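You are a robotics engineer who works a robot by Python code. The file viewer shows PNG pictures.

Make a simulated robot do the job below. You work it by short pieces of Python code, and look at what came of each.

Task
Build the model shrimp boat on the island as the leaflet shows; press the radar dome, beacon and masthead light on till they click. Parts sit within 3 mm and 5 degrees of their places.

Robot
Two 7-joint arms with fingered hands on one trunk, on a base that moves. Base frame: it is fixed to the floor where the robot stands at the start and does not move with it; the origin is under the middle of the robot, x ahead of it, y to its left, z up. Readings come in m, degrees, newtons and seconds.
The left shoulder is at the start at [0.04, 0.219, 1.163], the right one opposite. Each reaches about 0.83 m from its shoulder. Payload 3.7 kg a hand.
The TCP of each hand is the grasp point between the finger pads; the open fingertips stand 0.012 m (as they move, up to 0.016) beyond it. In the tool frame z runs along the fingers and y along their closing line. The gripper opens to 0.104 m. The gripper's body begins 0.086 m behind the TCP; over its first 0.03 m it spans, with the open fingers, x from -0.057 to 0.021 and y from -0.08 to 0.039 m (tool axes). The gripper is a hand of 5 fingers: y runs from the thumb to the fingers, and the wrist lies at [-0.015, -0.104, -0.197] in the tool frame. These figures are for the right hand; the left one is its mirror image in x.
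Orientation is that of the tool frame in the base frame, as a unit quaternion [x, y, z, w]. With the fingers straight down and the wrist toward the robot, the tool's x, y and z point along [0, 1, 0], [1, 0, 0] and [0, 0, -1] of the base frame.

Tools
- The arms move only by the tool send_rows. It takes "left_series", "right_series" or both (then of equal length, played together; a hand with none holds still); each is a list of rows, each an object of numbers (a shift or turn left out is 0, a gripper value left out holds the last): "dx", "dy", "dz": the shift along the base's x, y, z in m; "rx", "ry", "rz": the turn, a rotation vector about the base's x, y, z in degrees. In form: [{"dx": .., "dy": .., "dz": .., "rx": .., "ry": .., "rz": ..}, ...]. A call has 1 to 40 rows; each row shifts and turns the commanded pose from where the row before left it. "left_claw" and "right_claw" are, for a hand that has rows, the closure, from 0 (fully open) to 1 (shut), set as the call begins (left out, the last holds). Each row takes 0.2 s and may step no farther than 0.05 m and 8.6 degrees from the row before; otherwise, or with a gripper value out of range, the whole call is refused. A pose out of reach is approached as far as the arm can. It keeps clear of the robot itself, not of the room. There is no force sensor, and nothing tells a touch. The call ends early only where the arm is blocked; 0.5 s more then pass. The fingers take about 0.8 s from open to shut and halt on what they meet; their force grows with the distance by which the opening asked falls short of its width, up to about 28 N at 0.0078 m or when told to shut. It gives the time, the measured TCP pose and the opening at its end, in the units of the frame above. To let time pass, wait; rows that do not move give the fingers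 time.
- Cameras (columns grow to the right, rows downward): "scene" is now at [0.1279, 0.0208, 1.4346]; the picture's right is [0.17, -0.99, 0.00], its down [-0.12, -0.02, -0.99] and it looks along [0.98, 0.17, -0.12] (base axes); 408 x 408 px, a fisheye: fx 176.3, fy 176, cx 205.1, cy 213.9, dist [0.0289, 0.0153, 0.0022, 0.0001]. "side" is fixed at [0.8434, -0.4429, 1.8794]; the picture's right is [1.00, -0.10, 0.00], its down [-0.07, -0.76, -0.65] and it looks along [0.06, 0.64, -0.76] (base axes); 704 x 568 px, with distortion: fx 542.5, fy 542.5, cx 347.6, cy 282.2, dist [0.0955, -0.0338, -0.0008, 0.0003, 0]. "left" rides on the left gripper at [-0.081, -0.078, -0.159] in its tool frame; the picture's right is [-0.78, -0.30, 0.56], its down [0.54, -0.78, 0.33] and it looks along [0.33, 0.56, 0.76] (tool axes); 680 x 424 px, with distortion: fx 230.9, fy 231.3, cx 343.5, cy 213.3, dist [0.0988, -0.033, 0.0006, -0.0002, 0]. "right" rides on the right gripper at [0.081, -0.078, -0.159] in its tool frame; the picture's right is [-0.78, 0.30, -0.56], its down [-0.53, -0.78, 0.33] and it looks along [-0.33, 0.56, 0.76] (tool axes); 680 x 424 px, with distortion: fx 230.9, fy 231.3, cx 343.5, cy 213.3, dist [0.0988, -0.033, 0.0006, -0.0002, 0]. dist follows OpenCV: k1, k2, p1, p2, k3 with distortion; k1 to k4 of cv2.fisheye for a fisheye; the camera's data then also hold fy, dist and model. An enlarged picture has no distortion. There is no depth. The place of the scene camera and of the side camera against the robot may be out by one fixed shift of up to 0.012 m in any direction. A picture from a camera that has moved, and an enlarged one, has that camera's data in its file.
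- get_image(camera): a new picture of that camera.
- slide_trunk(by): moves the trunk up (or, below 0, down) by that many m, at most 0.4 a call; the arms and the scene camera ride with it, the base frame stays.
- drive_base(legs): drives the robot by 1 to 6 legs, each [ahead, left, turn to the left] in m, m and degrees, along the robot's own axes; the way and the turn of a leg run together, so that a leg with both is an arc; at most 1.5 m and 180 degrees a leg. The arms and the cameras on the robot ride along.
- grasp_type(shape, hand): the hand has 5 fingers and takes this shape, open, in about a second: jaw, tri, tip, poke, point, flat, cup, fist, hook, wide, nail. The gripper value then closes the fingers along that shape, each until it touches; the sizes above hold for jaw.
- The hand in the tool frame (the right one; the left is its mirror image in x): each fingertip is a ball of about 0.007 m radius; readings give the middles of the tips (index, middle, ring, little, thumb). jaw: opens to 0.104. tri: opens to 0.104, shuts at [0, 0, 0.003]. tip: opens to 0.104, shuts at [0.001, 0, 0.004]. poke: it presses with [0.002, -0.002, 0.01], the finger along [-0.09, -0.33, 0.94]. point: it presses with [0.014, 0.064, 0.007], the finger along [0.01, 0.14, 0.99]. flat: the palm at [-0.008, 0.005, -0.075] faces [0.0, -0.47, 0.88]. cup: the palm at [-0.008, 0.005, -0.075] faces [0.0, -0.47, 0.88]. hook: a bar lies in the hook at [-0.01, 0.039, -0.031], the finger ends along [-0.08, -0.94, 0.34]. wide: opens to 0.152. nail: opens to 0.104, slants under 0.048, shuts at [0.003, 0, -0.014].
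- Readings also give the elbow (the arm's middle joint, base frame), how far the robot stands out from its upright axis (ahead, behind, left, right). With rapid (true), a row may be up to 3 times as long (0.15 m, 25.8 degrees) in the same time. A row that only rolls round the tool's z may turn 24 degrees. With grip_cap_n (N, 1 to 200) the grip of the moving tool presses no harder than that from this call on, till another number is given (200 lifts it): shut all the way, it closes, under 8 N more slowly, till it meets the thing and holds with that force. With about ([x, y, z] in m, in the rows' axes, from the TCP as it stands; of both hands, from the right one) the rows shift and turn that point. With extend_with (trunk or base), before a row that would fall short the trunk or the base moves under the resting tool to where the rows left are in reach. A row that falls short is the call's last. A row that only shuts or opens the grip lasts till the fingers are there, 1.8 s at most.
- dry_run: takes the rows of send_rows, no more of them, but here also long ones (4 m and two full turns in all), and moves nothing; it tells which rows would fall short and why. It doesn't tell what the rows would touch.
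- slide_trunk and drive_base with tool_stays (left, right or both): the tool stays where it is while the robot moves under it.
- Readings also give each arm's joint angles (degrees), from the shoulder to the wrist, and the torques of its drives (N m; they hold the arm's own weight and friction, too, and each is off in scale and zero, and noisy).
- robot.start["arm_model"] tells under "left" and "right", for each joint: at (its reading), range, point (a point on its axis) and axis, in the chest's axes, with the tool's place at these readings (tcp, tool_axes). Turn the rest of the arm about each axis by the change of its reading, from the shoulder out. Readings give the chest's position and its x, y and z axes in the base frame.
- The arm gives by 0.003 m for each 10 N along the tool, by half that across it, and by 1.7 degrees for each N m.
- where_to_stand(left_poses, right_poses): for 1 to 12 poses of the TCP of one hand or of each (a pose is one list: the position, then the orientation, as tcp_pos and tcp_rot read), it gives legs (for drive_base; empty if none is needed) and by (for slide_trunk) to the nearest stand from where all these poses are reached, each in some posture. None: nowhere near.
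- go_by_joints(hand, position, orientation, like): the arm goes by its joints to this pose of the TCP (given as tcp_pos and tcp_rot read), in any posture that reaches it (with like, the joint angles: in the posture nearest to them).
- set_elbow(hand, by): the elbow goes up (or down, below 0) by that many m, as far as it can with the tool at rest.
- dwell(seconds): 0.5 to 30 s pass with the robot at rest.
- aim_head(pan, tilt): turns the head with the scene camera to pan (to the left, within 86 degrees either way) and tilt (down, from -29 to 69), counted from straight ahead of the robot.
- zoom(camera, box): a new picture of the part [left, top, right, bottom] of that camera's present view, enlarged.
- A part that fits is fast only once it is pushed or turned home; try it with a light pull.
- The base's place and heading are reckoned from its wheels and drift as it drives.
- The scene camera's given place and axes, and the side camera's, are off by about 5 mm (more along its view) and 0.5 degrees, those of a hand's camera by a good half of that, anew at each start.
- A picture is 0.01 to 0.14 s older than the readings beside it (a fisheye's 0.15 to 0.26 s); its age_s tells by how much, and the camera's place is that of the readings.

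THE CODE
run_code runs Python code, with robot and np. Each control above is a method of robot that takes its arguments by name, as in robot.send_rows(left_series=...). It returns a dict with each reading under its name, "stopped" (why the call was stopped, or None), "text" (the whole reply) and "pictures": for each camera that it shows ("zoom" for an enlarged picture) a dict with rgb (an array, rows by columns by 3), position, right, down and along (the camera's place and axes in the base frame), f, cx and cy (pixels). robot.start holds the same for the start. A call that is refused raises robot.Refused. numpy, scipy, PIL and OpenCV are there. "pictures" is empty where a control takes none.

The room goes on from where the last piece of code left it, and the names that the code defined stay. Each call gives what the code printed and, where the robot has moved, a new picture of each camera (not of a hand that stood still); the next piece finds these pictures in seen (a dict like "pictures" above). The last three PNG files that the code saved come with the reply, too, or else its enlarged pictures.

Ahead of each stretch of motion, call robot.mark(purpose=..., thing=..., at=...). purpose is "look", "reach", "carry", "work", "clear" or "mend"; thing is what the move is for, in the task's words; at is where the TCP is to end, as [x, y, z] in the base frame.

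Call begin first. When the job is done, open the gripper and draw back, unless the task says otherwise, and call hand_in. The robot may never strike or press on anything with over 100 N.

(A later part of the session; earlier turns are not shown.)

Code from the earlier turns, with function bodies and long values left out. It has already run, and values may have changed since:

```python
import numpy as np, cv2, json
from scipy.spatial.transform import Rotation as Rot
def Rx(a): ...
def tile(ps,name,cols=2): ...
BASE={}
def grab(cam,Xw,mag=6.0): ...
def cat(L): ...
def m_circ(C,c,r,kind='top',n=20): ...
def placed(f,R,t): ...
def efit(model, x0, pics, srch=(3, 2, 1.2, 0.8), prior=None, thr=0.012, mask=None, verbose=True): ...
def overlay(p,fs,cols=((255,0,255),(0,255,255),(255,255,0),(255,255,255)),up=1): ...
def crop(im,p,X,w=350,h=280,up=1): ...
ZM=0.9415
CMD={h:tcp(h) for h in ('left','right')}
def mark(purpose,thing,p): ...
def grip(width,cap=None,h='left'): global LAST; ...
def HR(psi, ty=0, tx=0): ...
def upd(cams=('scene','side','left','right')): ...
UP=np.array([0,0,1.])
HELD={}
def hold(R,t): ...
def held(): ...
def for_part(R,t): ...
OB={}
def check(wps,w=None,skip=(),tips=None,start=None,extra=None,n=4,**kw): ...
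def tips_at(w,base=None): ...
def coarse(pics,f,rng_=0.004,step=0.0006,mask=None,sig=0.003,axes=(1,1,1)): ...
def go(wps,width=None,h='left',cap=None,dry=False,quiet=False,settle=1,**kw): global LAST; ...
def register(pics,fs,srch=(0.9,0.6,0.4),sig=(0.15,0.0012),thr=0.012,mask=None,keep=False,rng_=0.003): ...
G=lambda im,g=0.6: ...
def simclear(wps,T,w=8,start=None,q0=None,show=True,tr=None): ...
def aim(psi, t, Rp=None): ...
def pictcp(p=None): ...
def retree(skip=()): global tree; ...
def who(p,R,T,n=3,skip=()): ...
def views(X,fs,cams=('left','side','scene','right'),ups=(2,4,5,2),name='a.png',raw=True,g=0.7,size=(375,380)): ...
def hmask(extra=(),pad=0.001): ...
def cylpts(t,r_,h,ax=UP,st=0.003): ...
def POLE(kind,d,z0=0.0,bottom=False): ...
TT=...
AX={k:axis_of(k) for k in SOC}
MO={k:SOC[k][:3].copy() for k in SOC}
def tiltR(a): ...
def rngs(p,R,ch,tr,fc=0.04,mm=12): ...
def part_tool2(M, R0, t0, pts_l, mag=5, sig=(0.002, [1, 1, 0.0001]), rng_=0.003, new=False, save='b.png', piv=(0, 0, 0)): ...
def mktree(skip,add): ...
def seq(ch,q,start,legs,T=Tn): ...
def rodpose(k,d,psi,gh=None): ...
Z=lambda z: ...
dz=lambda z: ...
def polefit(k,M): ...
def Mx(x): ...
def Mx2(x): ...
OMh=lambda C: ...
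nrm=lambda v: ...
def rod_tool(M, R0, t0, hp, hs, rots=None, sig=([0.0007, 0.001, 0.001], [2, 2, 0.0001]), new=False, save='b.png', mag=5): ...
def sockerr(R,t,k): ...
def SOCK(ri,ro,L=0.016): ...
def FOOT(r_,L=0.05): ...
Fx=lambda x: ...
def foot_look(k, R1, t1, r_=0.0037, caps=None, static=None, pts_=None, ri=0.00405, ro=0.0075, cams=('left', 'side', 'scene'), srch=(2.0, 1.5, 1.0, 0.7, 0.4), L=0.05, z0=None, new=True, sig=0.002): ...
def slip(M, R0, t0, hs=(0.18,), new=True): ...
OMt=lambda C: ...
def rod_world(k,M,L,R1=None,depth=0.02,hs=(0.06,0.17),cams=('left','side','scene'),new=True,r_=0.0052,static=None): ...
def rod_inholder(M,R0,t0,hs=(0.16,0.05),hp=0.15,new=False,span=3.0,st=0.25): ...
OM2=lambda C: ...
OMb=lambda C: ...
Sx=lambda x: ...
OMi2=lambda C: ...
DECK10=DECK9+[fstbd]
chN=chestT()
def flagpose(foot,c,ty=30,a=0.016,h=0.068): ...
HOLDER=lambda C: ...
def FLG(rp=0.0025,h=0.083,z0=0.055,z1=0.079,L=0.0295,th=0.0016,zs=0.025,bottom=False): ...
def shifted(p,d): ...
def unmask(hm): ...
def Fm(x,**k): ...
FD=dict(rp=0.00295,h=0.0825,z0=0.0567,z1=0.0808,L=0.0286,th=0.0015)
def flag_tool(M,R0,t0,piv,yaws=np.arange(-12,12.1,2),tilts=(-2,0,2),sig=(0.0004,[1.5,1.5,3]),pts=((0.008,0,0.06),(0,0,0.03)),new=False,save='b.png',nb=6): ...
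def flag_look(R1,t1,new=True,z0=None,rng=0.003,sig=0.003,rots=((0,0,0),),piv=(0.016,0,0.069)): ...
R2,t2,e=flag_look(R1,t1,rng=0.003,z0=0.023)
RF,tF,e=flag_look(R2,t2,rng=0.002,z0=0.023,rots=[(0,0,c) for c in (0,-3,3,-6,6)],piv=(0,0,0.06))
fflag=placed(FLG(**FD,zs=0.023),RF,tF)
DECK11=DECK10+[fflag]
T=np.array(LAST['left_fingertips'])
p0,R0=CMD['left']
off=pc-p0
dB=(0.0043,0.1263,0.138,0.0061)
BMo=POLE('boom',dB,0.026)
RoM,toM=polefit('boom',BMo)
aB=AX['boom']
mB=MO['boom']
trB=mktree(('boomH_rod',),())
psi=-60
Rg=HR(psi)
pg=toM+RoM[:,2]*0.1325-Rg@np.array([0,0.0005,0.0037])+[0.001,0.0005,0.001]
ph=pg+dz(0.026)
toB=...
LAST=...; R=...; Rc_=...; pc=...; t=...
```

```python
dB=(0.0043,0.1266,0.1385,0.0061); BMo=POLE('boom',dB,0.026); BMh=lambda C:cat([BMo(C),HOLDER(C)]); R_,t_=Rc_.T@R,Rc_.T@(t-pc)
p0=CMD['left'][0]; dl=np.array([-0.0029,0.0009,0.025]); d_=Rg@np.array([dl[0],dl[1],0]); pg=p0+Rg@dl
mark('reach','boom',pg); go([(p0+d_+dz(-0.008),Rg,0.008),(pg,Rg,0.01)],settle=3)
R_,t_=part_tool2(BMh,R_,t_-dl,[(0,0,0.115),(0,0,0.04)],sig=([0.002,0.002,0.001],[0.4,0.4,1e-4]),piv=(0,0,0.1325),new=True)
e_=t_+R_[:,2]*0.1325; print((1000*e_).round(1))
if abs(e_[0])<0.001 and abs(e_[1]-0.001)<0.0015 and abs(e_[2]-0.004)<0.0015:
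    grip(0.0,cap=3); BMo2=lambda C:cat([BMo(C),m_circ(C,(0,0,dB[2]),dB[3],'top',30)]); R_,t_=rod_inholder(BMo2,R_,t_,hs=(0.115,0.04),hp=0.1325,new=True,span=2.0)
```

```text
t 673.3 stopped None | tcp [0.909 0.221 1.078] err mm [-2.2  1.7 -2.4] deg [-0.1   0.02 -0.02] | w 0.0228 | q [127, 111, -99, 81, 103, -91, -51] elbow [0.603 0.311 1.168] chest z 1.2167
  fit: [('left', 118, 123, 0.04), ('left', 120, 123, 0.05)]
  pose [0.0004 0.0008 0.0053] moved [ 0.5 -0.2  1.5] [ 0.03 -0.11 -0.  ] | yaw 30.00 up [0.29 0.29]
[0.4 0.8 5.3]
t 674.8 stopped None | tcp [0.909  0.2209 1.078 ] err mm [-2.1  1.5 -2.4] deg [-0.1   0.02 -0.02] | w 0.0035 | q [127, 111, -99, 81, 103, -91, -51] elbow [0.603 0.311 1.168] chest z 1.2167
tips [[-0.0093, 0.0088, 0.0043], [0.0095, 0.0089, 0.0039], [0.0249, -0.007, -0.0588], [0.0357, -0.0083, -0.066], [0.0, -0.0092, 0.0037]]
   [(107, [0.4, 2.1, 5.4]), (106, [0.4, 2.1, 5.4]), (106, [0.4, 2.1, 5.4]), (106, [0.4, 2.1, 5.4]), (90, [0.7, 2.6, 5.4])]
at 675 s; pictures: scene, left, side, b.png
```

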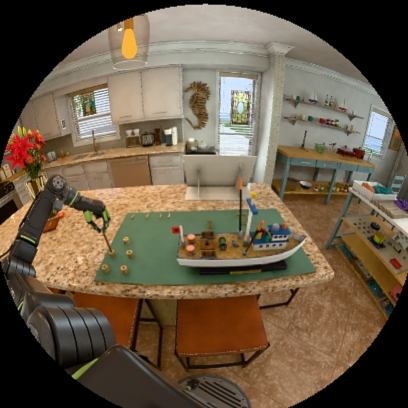

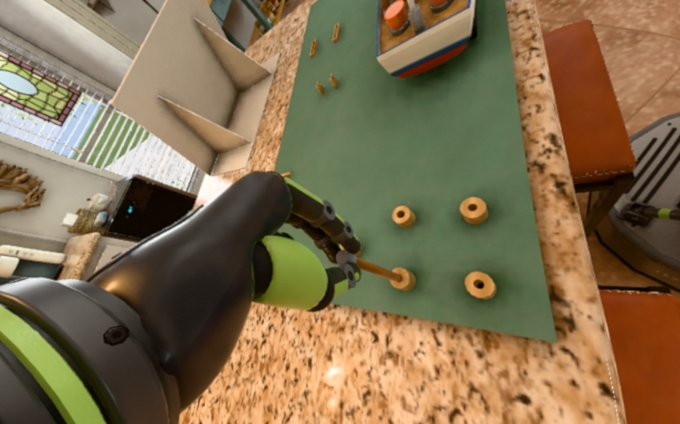

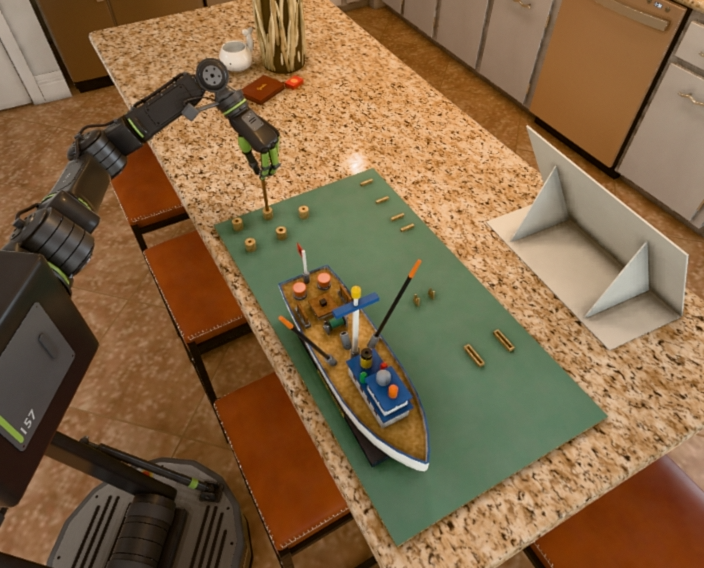

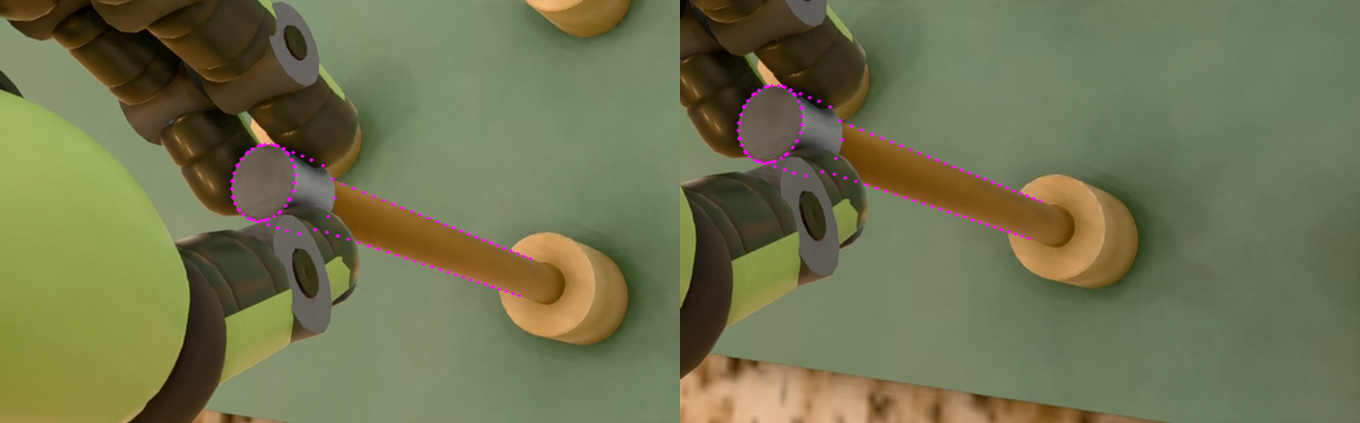

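```python
HELD['R']=R_.copy(); HELD['t']=t_.copy(); OB.pop('boomH_rod'); retree(); T=np.array(LAST['left_fingertips']); p0,R0=CMD['left']; a0=held()[0][:,2]
mark('carry','boom',mB+0.118*aB); go([(p0+0.012*(a0+UP)/2,R0,0.007),(p0+0.034*(a0+UP)/2,R0,0.012)],settle=2); print(LAST['left_fingertips'])
BMb=lambda C:cat([POLE('boom',dB,0.0,True)(C),m_circ(C,(0,0,dB[2]),dB[3],'top',24),m_circ(C,(0,0,0),0.0042,'bottom',24)])
R_,t_=rod_tool(BMb,HELD['R'],HELD['t'],0.134,(0.115,0.03),new=True,sig=([0.0005,0.0005,0.0005],[2,2,1e-4]))
HELD['R']=R_.copy(); HELD['t']=t_.copy()
for psi in (-85,-100):
    wps=[aim(-64,np.array([0.915,0.18,1.03]),UP),aim(-75,np.array([0.905,0.03,1.135]),nrm(2*UP+aB)),aim(psi+5,np.array([0.882,-0.13,1.135]),aB),aim(psi,mB+0.045*aB+[0,0.003,0.004],aB),aim(psi,mB+0.016*aB+[0.001,0.001,0.001],aB)+(0.012,)]
    ex=[(HELD['t'],HELD['t']+HELD['R'][:,2]*0.12,0.0045)]
    o=simclear(wps,T); check(wps,tips=T,extra=ex,n=8); go(wps,dry=True,w=8)
```

```text
t 676.6 stopped None | tcp [0.9077 0.2204 1.1135] err mm [-3.6  1.3 -0.9] deg [-0.1   0.02 -0.02] | w 0.0019 | q [126, 108, -93, 80, 103, -95, -48] elbow [0.614 0.31  1.177] chest z 1.2167
[[-0.0093, 0.0088, 0.0043], [0.0095, 0.0089, 0.0039], [0.0252, -0.0063, -0.0608], [0.0368, -0.0069, -0.0652], [0.0005, -0.0109, 0.0022]]
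  best tilts [(82, np.float64(0.0), np.float64(-0.5)), (82, np.float64(1.0), np.float64(-1.5)), (76, np.float64(0.5), np.float64(-1.0)), (72, np.float64(-0.5), np.float64(0.0)), (64, np.float64(1.5), np.float64(-2.0))]
  scores [119, 112, 104, 119] pinch [0.5 1.7 4.2] axis [0.41 0.55]
  foot [ -0.5   0.4 138.2]
16 rows (hand,caps,forearm,table,joint): [(146, 11, 253, 238, 18), (170, 11, 257, 240, 16), (199, 1, 259, 244, 15), (193, 1, 259, 249, 14), (180, 1, 261, 256, 15), (175, 1, 264, 265, 16), (167, 1, 265, 268, 20), (152, 1, 262, 263, 29), (133, 11, 260, 257, 31), (117, 11, 256, 255, 27), (99, 11, 221, 258, 25), (90, 11, 191, 261, 24), (88, 11, 171, 263, 23), (84, 11, 160, 263, 23), (79, 12, 151, 263, 22), (78, 12, 148, 263, 22)]
  end q [116, 87, -106, 105, 141, -44, -48] elbow [0.696 0.259 1.237] wrist [0.884 0.039 1.286]
  clearances mm (pose/49,capsule): [('sock_boom', 13, 48, 18), ('winch', 15, 48, 18), ('boomH', 15, 0, 18), ('flag', 17, 30, 18), ('brk0.90', 23, 48, 18), ('brk0.86', 23, 48, 18), ('deck', 32, 48, 18), ('sock_mast', 41, 48, 18)]
16 every row is in reach
17 rows (hand,caps,forearm,table,joint): [(146, 11, 253, 238, 18), (169, 11, 257, 240, 16), (198, 1, 259, 244, 15), (194, 0, 259, 249, 14), (181, 1, 261, 256, 15), (175, 1, 264, 264, 16), (170, 1, 266, 269, 19), (158, 1, 264, 267, 25), (143, 11, 262, 264, 30), (129, 11, 260, 262, 23), (115, 11, 252, 262, 18), (98, 11, 220, 265, 16), (90, 11, 192, 267, 14), (87, 11, 174, 267, 14), (84, 11, 162, 267, 13), (79, 12, 154, 266, 13), (78, 12, 151, 266, 13)]
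  end q [113, 83, -104, 98, 151, -54, -68] elbow [0.711 0.244 1.245] wrist [0.912 0.035 1.289]
  clearances mm (pose/50,capsule): [('sock_boom', 13, 49, 18), ('winch', 15, 49, 18), ('boomH', 15, 0, 18), ('flag', 18, 30, 18), ('brk0.90', 23, 49, 18), ('brk0.86', 23, 49, 18), ('deck', 32, 49, 18), ('sock_mast', 41, 49, 18)]
17 every row is in reach
at 677 s; pictures: scene, left, side, b.png
```

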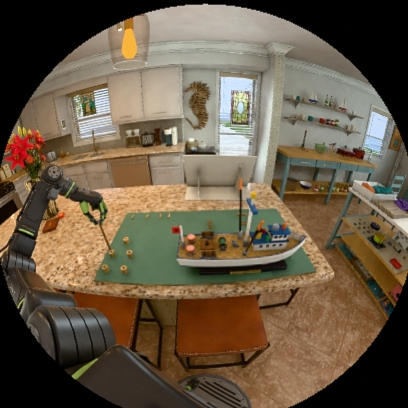

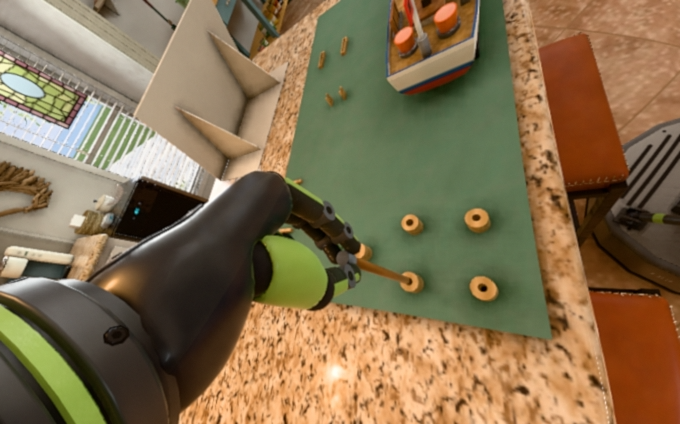

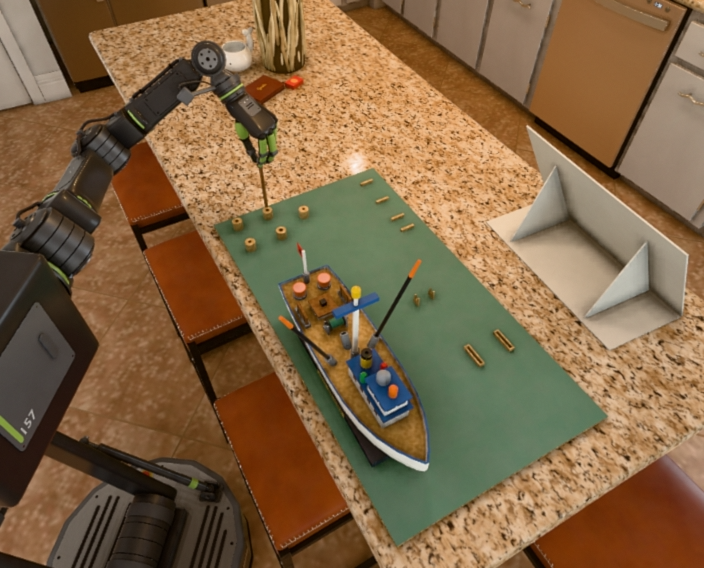

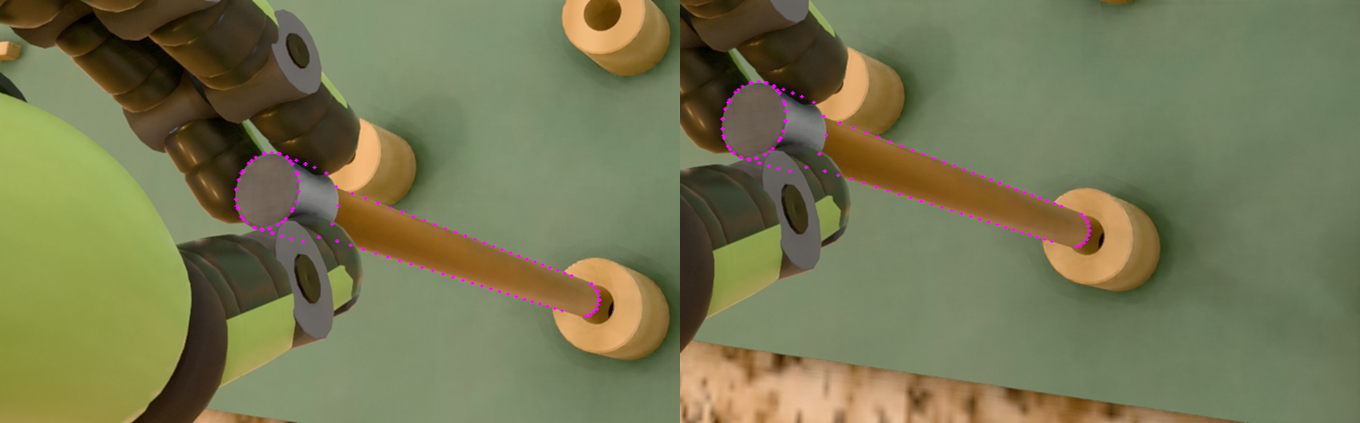

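```python
psi=-80
wps=[aim(-62,np.array([0.917,0.18,1.03]),UP),aim(-70,np.array([0.92,0.03,1.125]),nrm(2*UP+aB)),aim(psi+3,np.array([0.905,-0.12,1.135]),aB),aim(psi,mB+0.048*aB+[0.002,0.0,0.006],aB),aim(psi,mB+0.017*aB+[0.0015,0.0,0.002],aB)+(0.012,)]
check(wps,tips=T,extra=ex,n=6); o=simclear(wps,T)
if go(wps,dry=True,w=8):
    go(wps,w=8,settle=3); LAST=robot.dwell(seconds=0.5); print(LAST['left_fingertips'])
    R_,t_=rod_tool(BMb,HELD['R'],HELD['t'],0.134,(0.115,0.03),new=True,sig=([0.0005,0.0005,0.0005],[2,2,1e-4]))
```

```text
clearances mm (pose/51,capsule): [('sock_boom', 14, 50, 18), ('boomH', 15, 0, 18), ('winch', 17, 50, 18), ('brk0.90', 24, 50, 18), ('brk0.86', 25, 50, 18), ('flag', 28, 31, 18)]
16 rows (hand,caps,forearm,table,joint): [(146, 11, 253, 238, 19), (170, 11, 257, 240, 17), (199, 1, 259, 244, 16), (191, 1, 259, 250, 16), (176, 1, 261, 257, 17), (169, 1, 264, 265, 19), (160, 1, 264, 267, 25), (146, 1, 262, 262, 34), (130, 11, 259, 258, 30), (115, 11, 250, 257, 27), (99, 11, 218, 259, 27), (94, 11, 191, 261, 27), (91, 11, 173, 262, 28), (86, 11, 161, 262, 27), (82, 12, 152, 262, 27), (80, 12, 150, 261, 27)]
  end q [116, 88, -105, 107, 136, -41, -39] elbow [0.693 0.262 1.235] wrist [0.875 0.038 1.288]
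16 every row is in reach
t 680.5 stopped None | tcp [ 0.8763 -0.1577  1.1788] err mm [-3.3 -0.5 -0.6] deg [-0.02 -0.04 -0.13] | w 0.0019 | q [107, 87, -97, 108, 136, -40, -38] elbow [0.697 0.261 1.235] chest z 1.2203
[[-0.0095, 0.0075, 0.004], [0.0095, 0.0089, 0.0039], [0.0252, -0.0063, -0.0608], [0.0368, -0.0069, -0.0652], [0.0005, -0.0109, 0.0022]]
  best tilts [(77, np.float64(-2.5), np.float64(3.5)), (76, np.float64(-3.0), np.float64(4.0)), (76, np.float64(-1.5), np.float64(2.5)), (75, np.float64(-3.5), np.float64(4.5)), (73, np.float64(-2.0), np.float64(3.0))]
  scores [81, 85, 82, 82] pinch [0.6 1.7 3.7] axis [-3.64 -2.55]
  foot [  9.1   7.7 137.3]
at 681 s; pictures: scene, left, side, b.png
```

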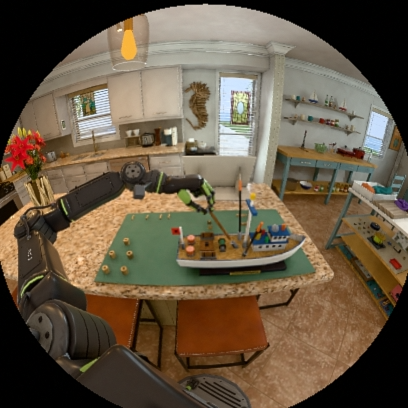

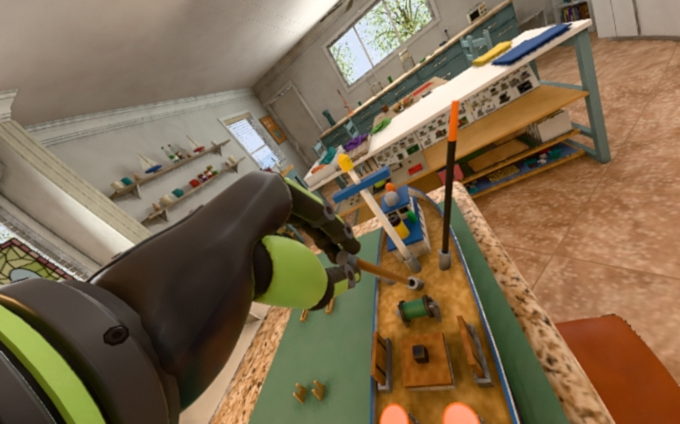

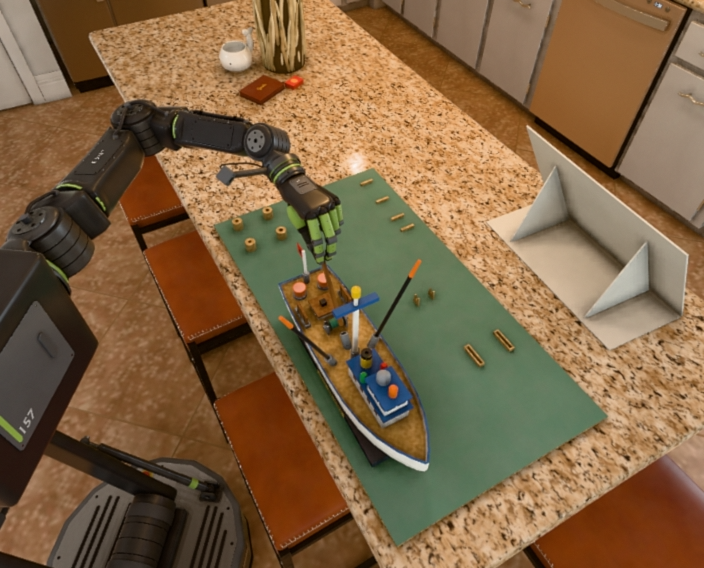

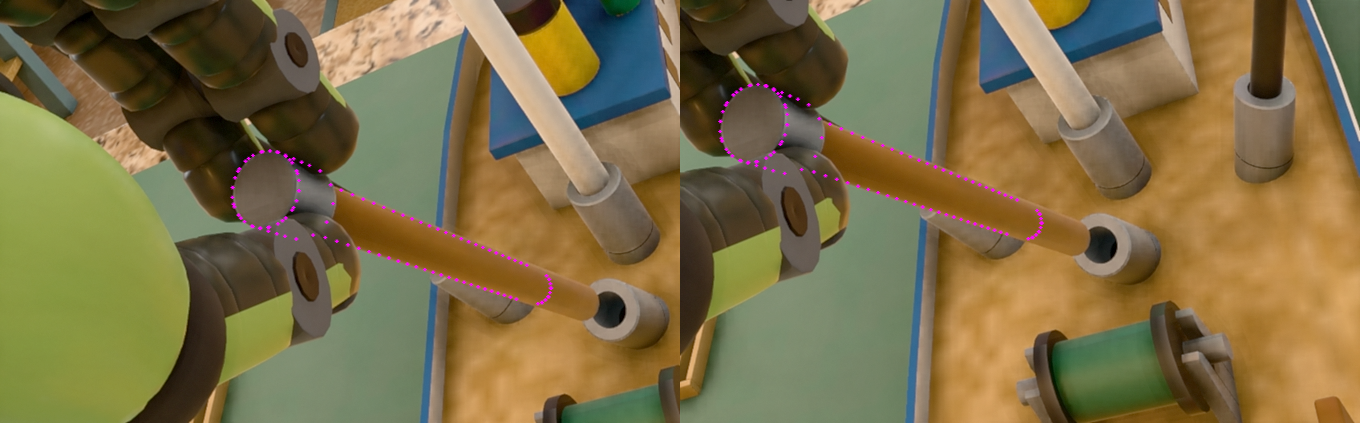

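```python
R_,t_=part_tool2(BMb,Rx(0.4)@HELD['R'],HELD['t']+[0,-0.001,0],[(0,0,0.115),(0,0,0.03)],sig=(0.0005,[0.5,0.5,1e-4]),piv=(0,0,0.134),rng_=0); print((1000*t_).round(1)); Rt0,tt0=R_.copy(),t_.copy(); HELD['R']=R_.copy(); HELD['t']=t_.copy()
capsB=[((0,0,0.003),(0,0,0.138),0.0058)]; ptsB=[(0.878,-0.26,1.05),(0.878,-0.16,1.04)]
R1,t1=held(); mb=hmask(extra=[(t1+R1@np.array(a_),t1+R1@np.array(b_),r_) for a_,b_,r_ in capsB])
for c in ('left','scene'): register([grab(c,np.array(P),3 if c=='left' else 6) for P in ptsB],DECK11,mask=mb)
psS=[grab(c,mB+0.003*aB,6) for c in ('left','side','scene')]
Sx=lambda x: placed(SOCK(0.0045+x[5],0.008+x[6]),Rot.from_rotvec([x[3],x[4],0]).as_matrix()@tiltR(aB),mB+x[:3])
xs=efit(Sx,np.zeros(7),psS,srch=(1.0,0.7,0.5,0.35),mask=mb,prior=[0.001]*3+[0.02]*2+[0.0005]*2,thr=0.008); print('socket',(1000*xs).round(2),Rot.from_rotvec([xs[3],xs[4],0]).apply(aB))
pc,Rc_=pictcp(); print('by hand camera'); sockerr(Rc_@R_,pc+Rc_@t_,'boom')
R2,t2,e=foot_look('boom',Rc_@R_,pc+Rc_@t_,r_=0.00425,caps=capsB,static=DECK11,pts_=ptsB,ri=0.0045+xs[5],ro=0.008+xs[6],new=False)
```

```text
fit: [('left', 64, 70, 0.11), ('left', 65, 69, 0.1)]
  pose [0.0008 0.0018 0.0043] moved [0.3 0.2 0.1] [ 0.18 -0.02  0.  ] | yaw 29.99 up [0.43 1.14]
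[ -0.2  -0.9 138.3]
  reg ('left', 238) inl 1051/1253 things seemed off by [ 0.8 -1.   0.7] rot [-0.22  0.02  0.09]
  reg ('scene', 238) inl 1584/1857 things seemed off by [0.2 0.9 0.1] rot [-0.07 -0.02  0.11]
  fit: [('left', 50, 57, 0.07), ('side', 70, 76, 0.11), ('scene', 73, 76, 0.19)]
socket [-0.07  0.   -0.23  5.03  3.17  0.    0.  ] [0.0081 0.5284 0.8489]
by hand camera
  foot in socket frame mm [ 0.23  0.   17.78] rod tilt deg [ 0.02 -0.63]
  reg ('left', 238) inl 1270/1525 things seemed off by [ 0.8 -0.9  0.8] rot [-0.17  0.01  0.07]
  reg ('scene', 238) inl 2451/2870 things seemed off by [0.  0.9 0.2] rot [-0.03 -0.03  0.14]
  fit: [('left_', 66, 68, 0.15), ('side_', 36, 43, 0.21), ('scene_', 59, 69, 0.32)]
  socket offsets [[0.14, 0.17], [-0.11, 0.21], [0.06, 0.14]]
  foot in socket frame mm [ 0.47  0.21 18.  ] rod tilt deg [-0.37 -0.58]
at 681 s; pictures: b.png, a.png
```

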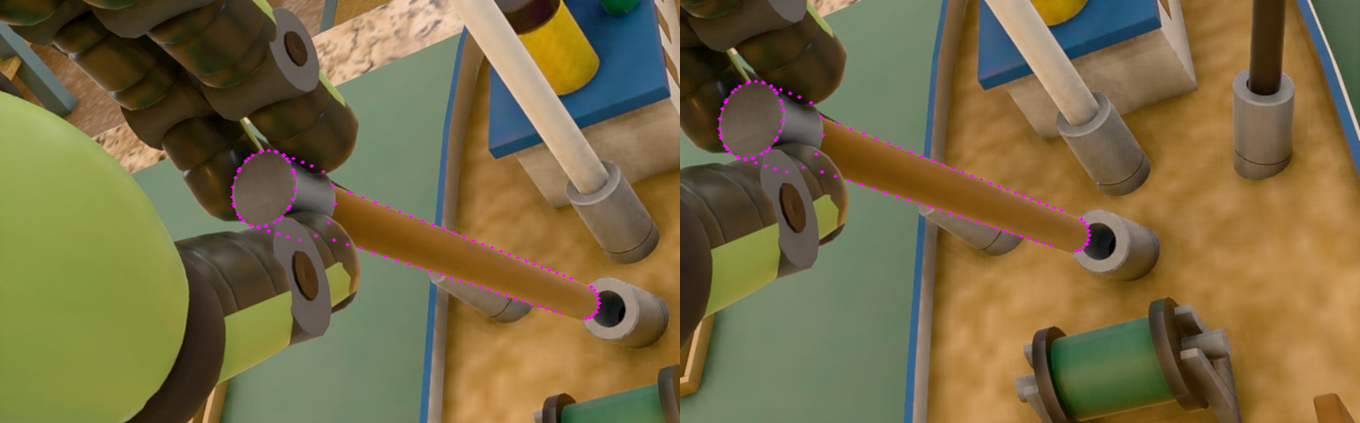

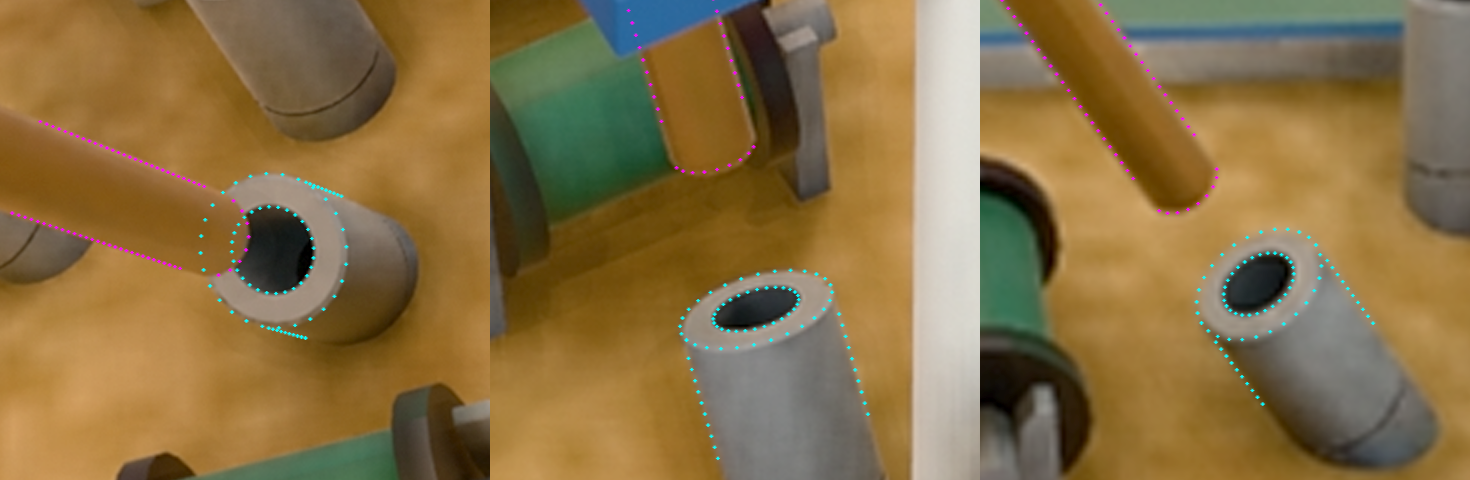

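```python
MO['boom']=mB=mB+xs[:3]; SB=tiltR(aB); hold(R2,t2); p0,Rh=CMD['left']; e=SB.T@(t2-mB)
go([(p0+SB@np.array([-e[0],-e[1],-0.009]),Rh,0.005),(p0+SB@np.array([-e[0],-e[1],0.0028-e[2]]),Rh,0.003)],settle=2); LAST=robot.dwell(seconds=0.5)
kwB=dict(r_=0.0042,caps=capsB,static=DECK11,pts_=ptsB,ri=0.0045,ro=0.008)
R2,t2,e=foot_look('boom',*held(),**kwB)
```

```text
t 682.7 stopped None | tcp [ 0.8762 -0.1657  1.1649] err mm [-2.8 -0.2 -1.4] deg [-0.02 -0.04 -0.13] | w 0.0019 | q [105, 86, -97, 108, 136, -38, -40] elbow [0.699 0.255 1.237] chest z 1.2203
  reg ('left', 239) inl 1220/1439 things seemed off by [-0.6  0.7  0. ] rot [-0.15  0.09  0.04]
  reg ('scene', 239) inl 2391/2813 things seemed off by [-0.2  0.9  0.3] rot [-0.01 -0.04  0.16]
  fit: [('left_', 23, 34, 0.19), ('side_', 48, 52, 0.08), ('scene_', 64, 69, 0.22)]
  socket offsets [[0.03, 0.05], [0.04, 0.39], [0.13, -0.12]]
  foot in socket frame mm [ 0.61  1.41 -0.35] rod tilt deg [-0.36 -0.56]
at 683 s; pictures: scene, left, side, a.png
```

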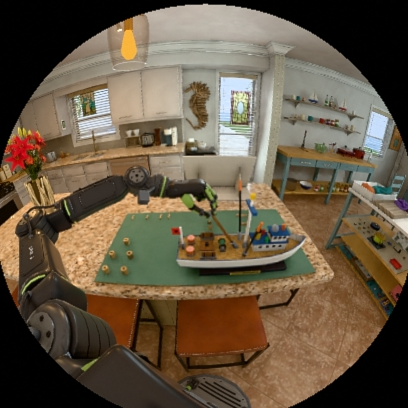

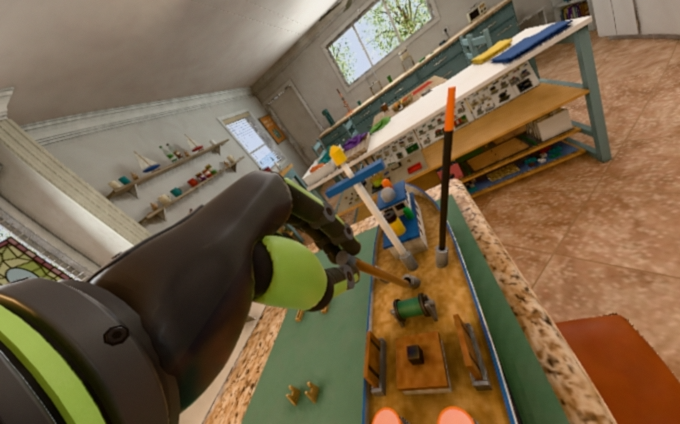

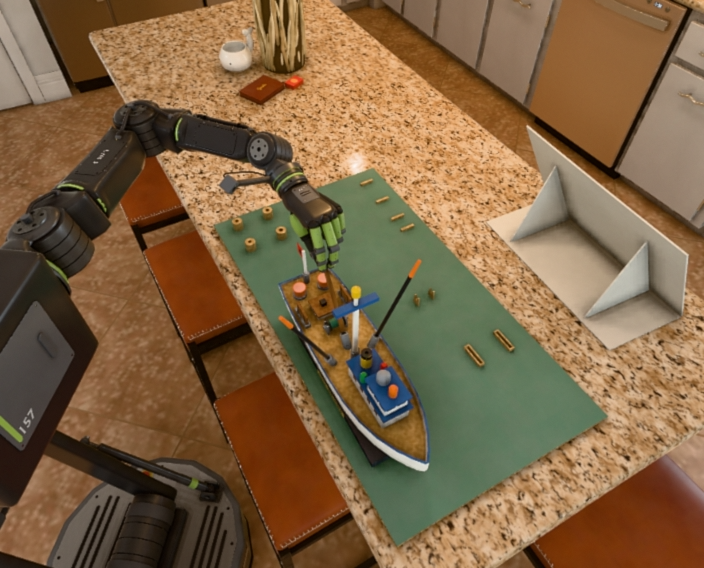

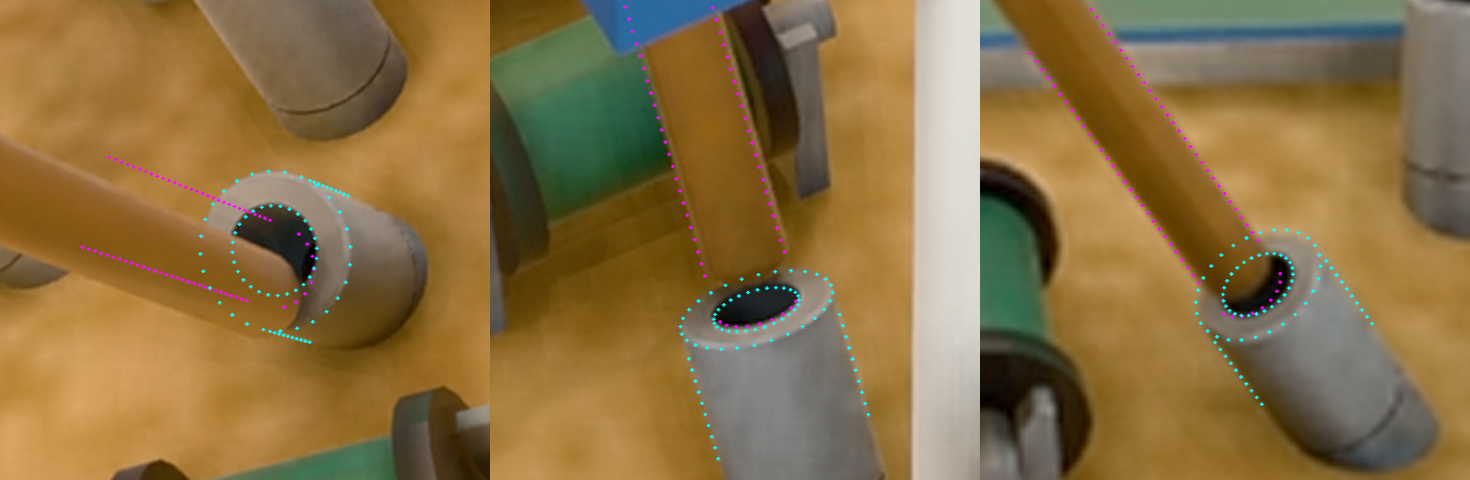

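```python
print(LAST['left_fingertips']); upd(); print({k:(v.get('age_s') if isinstance(v,dict) else None) for k,v in BASE.items()})
pc,Rc_=pictcp(); Rw,tw=Rc_@Rt0,pc+Rc_@tt0
p1=grab('left',tw+Rw[:,2]*0.1,5); ps=[grab(c,mB+0.008*aB,6) for c in ('left','side','scene')]
tile([G(overlay(p1,[placed(BMb,Rw,tw)]),0.75),G(crop(overlay(grab('scene',tw+Rw[:,2]*0.13,6),[placed(BMb,Rw,tw)],up=4),grab('scene',tw+Rw[:,2]*0.13,6),tw+Rw[:,2]*0.13,680,424,4),0.75)],'b.png',2)
tile([G(crop(overlay(p,[],up=u),p,mB+0.008*aB,490,480,u),0.75) for p,u in zip(ps,(2,3,5))],'a.png',3)
```

```text
[[-0.0095, 0.0075, 0.004], [0.0095, 0.0089, 0.0039], [0.0252, -0.0063, -0.0608], [0.0368, -0.0069, -0.0652], [0.001, -0.0109, 0.003]]
{'scene': 0.229, 'side': 0.028, 'left': 0.024, 'right': 0.055}
at 683 s; pictures: b.png, a.png
```

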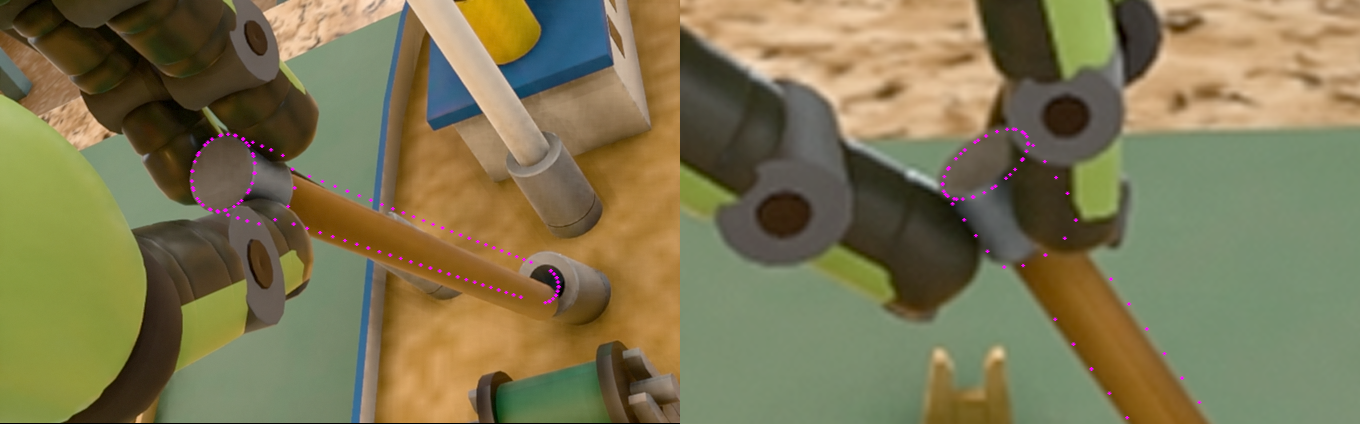

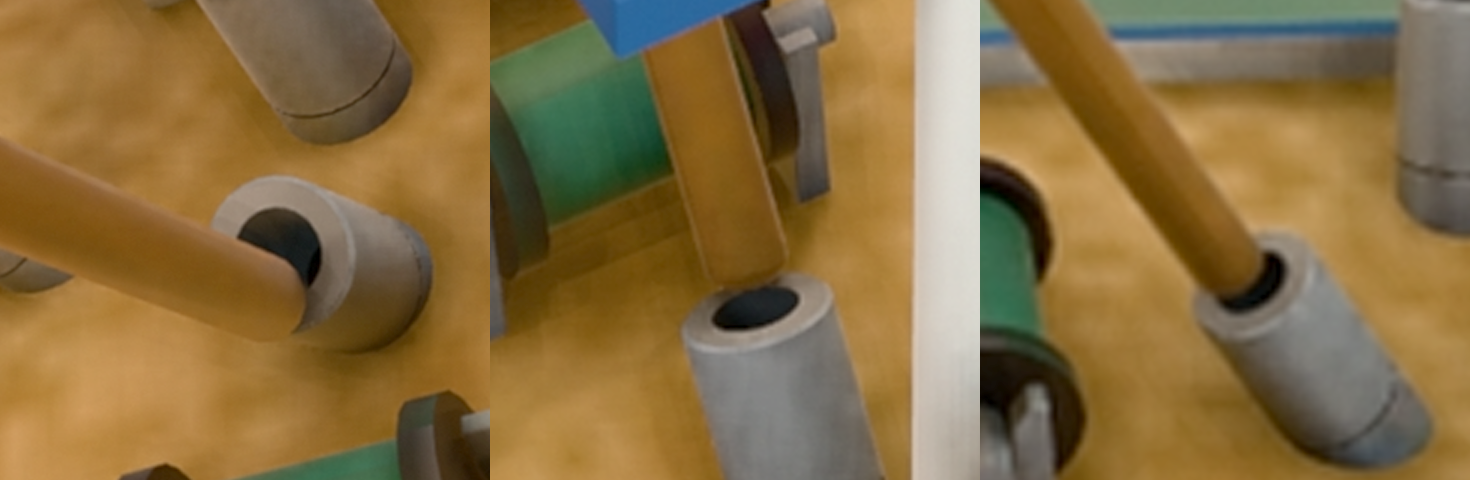

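```python
LAST=robot.dwell(seconds=0.5); print(LAST['left_fingertips']); upd()
pc,Rc_=pictcp(); Rw,tw=Rc_@Rt0,pc+Rc_@tt0; cap_=tw+Rw[:,2]*0.134; Rw2=Rx(2.0)@Rw
R2,t2,e=foot_look('boom',Rw2,cap_-Rw2[:,2]*0.134,new=False,**kwB)
```

```text
[[-0.0095, 0.0075, 0.004], [0.0095, 0.0089, 0.0039], [0.0252, -0.0063, -0.0608], [0.0368, -0.0069, -0.0652], [0.001, -0.0109, 0.003]]
  reg ('left', 241) inl 1218/1419 things seemed off by [-0.6  0.7  0.1] rot [-0.13  0.1   0.04]
  reg ('scene', 241) inl 2414/2824 things seemed off by [-0.2  0.9  0.3] rot [ 0.   -0.03  0.16]
  fit: [('left_', 49, 69, 0.15), ('side_', 30, 44, 0.17), ('scene_', 64, 69, 0.22)]
  socket offsets [[0.03, 0.01], [-0.04, 0.05], [0.21, 0.05]]
  foot in socket frame mm [1.5  4.9  2.78] rod tilt deg [ 0.13 -2.04]
at 684 s; pictures: scene, side, a.png
```

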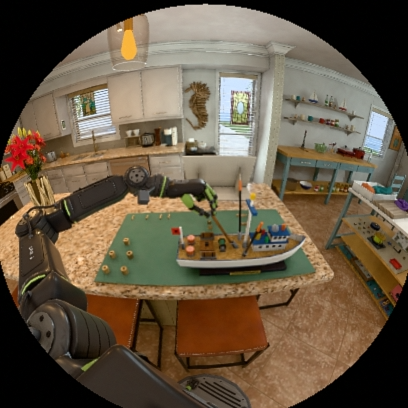

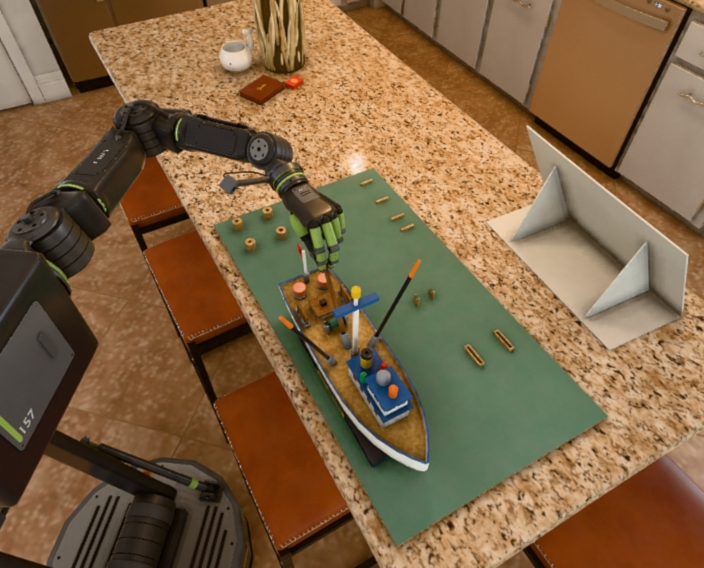

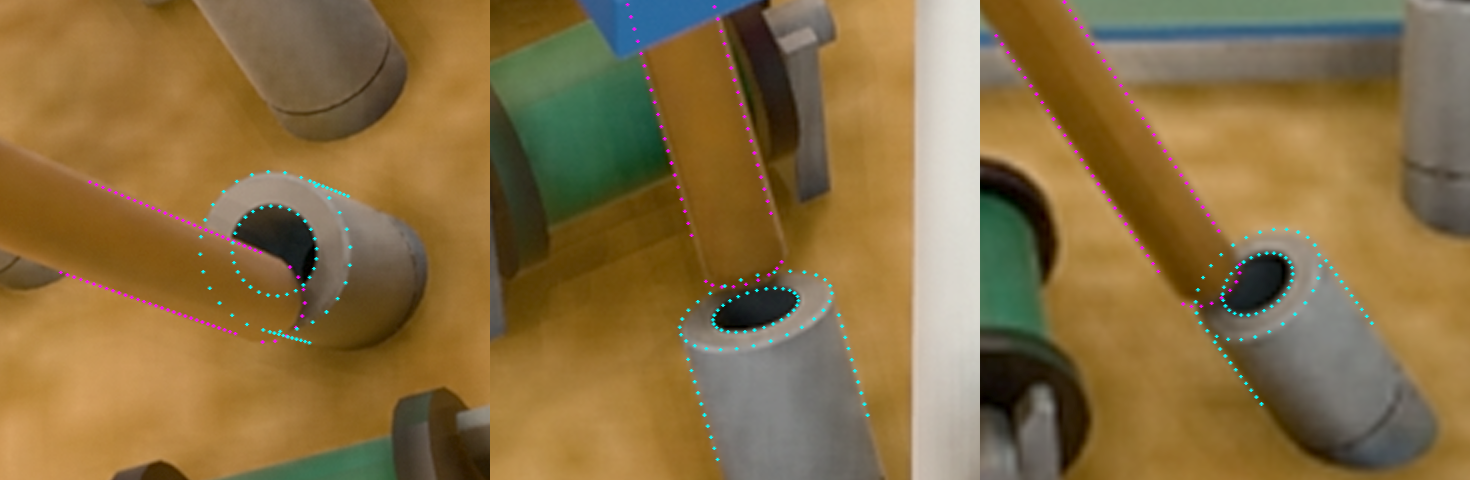

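```python
hold(R2,t2); Rb_=tiltR(aB)@tiltR(R2[:,2]).T@R2
pa,Ra=for_part(Rb_,mB+0.0032*aB); pb,Rb2=for_part(Rb_,mB+0.002*aB)
go([(pa,Ra,0.002),(pb,Rb2,0.001)],w=1.0,settle=2); LAST=robot.dwell(seconds=0.7); print(LAST['left_fingertips'])
R2,t2,e=foot_look('boom',*held(),**kwB)
```

```text
t 685.3 stopped None | tcp [ 0.8738 -0.1659  1.163 ] err mm [-3.3 -0.1 -2.8] deg [ 0.14  0.3  -0.14] | w 0.0003 | q [104, 87, -98, 109, 139, -36, -43] elbow [0.696 0.258 1.231] chest z 1.2203
[[-0.0092, 0.0079, 0.0054], [0.0095, 0.0089, 0.0039], [0.0252, -0.0063, -0.0608], [0.0368, -0.0069, -0.0652], [0.001, -0.0114, 0.0043]]
  reg ('left', 242) inl 1235/1450 things seemed off by [-1.7 -0.7  0.1] rot [-0.26  0.1   0.04]
  reg ('scene', 242) inl 2376/2796 things seemed off by [-0.2  0.9  0.3] rot [ 0.   -0.04  0.17]
  fit: [('left_', 56, 66, 0.16), ('side_', 41, 49, 0.05), ('scene_', 63, 67, 0.27)]
  socket offsets [[0.04, 0.03], [-0.18, -0.27], [-0.15, -0.39]]
  foot in socket frame mm [-0.29 -4.12  2.48] rod tilt deg [-1.    1.42]
at 686 s; pictures: scene, side, a.png
```

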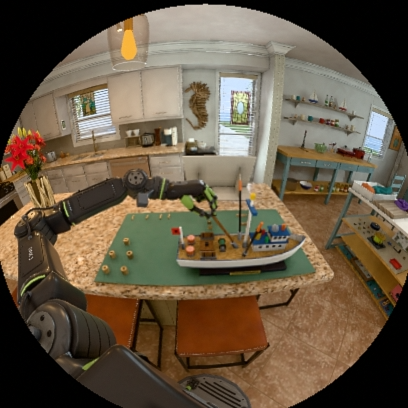

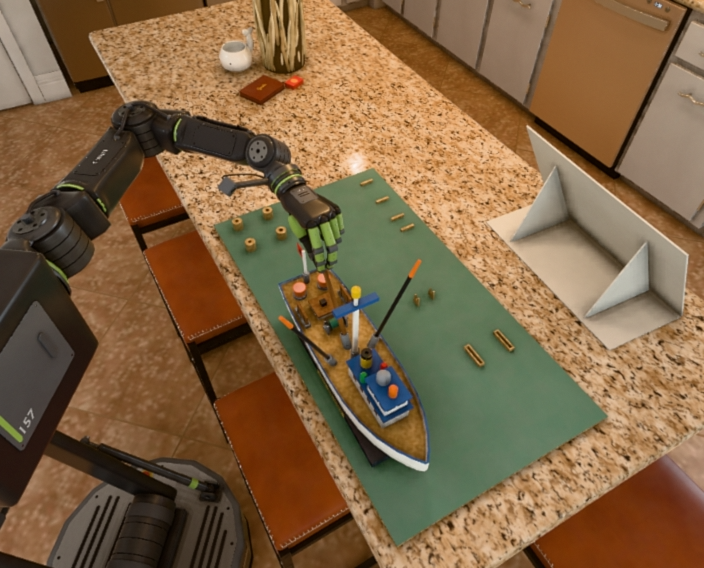

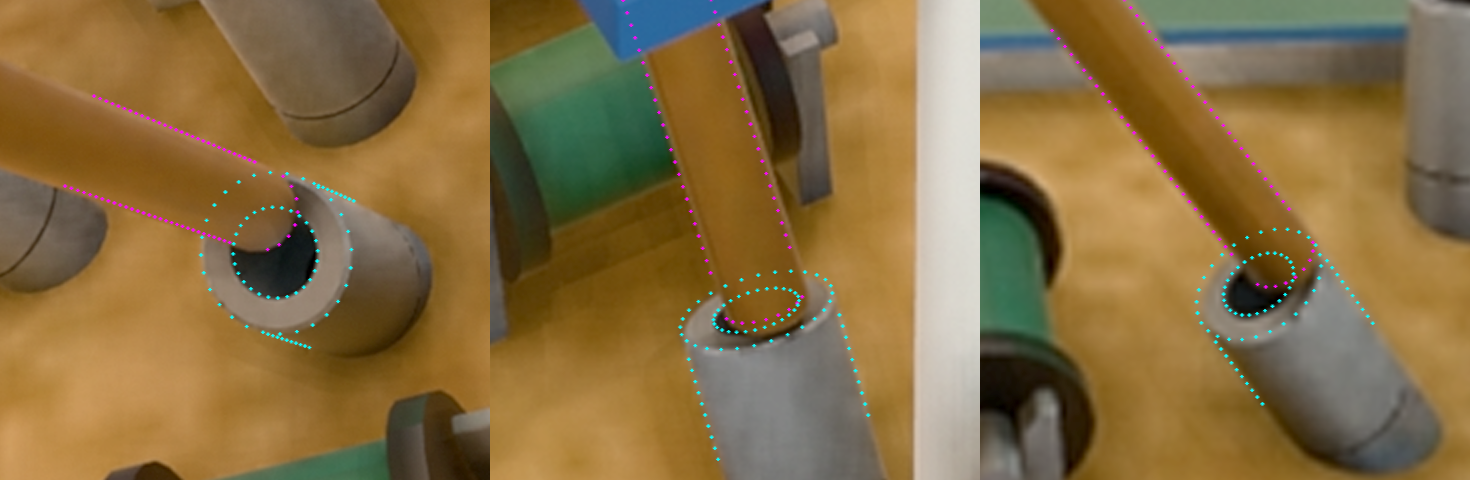

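```python
pc,Rc_=pictcp(); R_,t_=part_tool2(BMb,Rc_.T@R2,Rc_.T@(t2-pc),[(0,0,0.125),(0,0,0.03)],sig=(0.001,[0.5,0.5,1e-4]),piv=(0,0,0.134),rng_=0.002,mag=6); print('foot',(1000*t_).round(1),'was',(1000*tt0).round(1))
sockerr(Rc_@R_,pc+Rc_@t_,'boom'); print([(1000*R_.T@(P-t_)).round(1).tolist() for P in np.array(LAST['left_fingertips'])[[0,1,4]]])
X=pc+Rc_@(t_+R_[:,2]*0.132); ps=views(X,[placed(BMb,Rc_@R_,pc+Rc_@t_)],cams=('side','scene','right'),ups=(4,6,4),size=(490,380))
print(LAST['left_gripper_width'],LAST['left_joint torques'])
```

```text
fit: [('left', 78, 84, 0.09), ('left', 75, 78, 0.08)]
  pose [0.0002 0.001  0.0031] moved [ 0.2 -0.3 -0.8] [-0.21 -0.16 -0.  ] | yaw 30.68 up [-0.5   0.72]
foot [  1.4  -0.7 137.1] was [ -0.2  -0.9 138.3]
  foot in socket frame mm [-0.49 -4.27  3.26] rod tilt deg [-0.88  1.65]
[[-4.6, -10.8, 131.9], [12.0, -2.1, 133.2], [-5.7, 11.0, 132.7]]
0.0003 [6.35, -4.08, 5.65, -0.63, 0.62, 1.0, 0.01]
at 686 s; pictures: b.png, a.png
```

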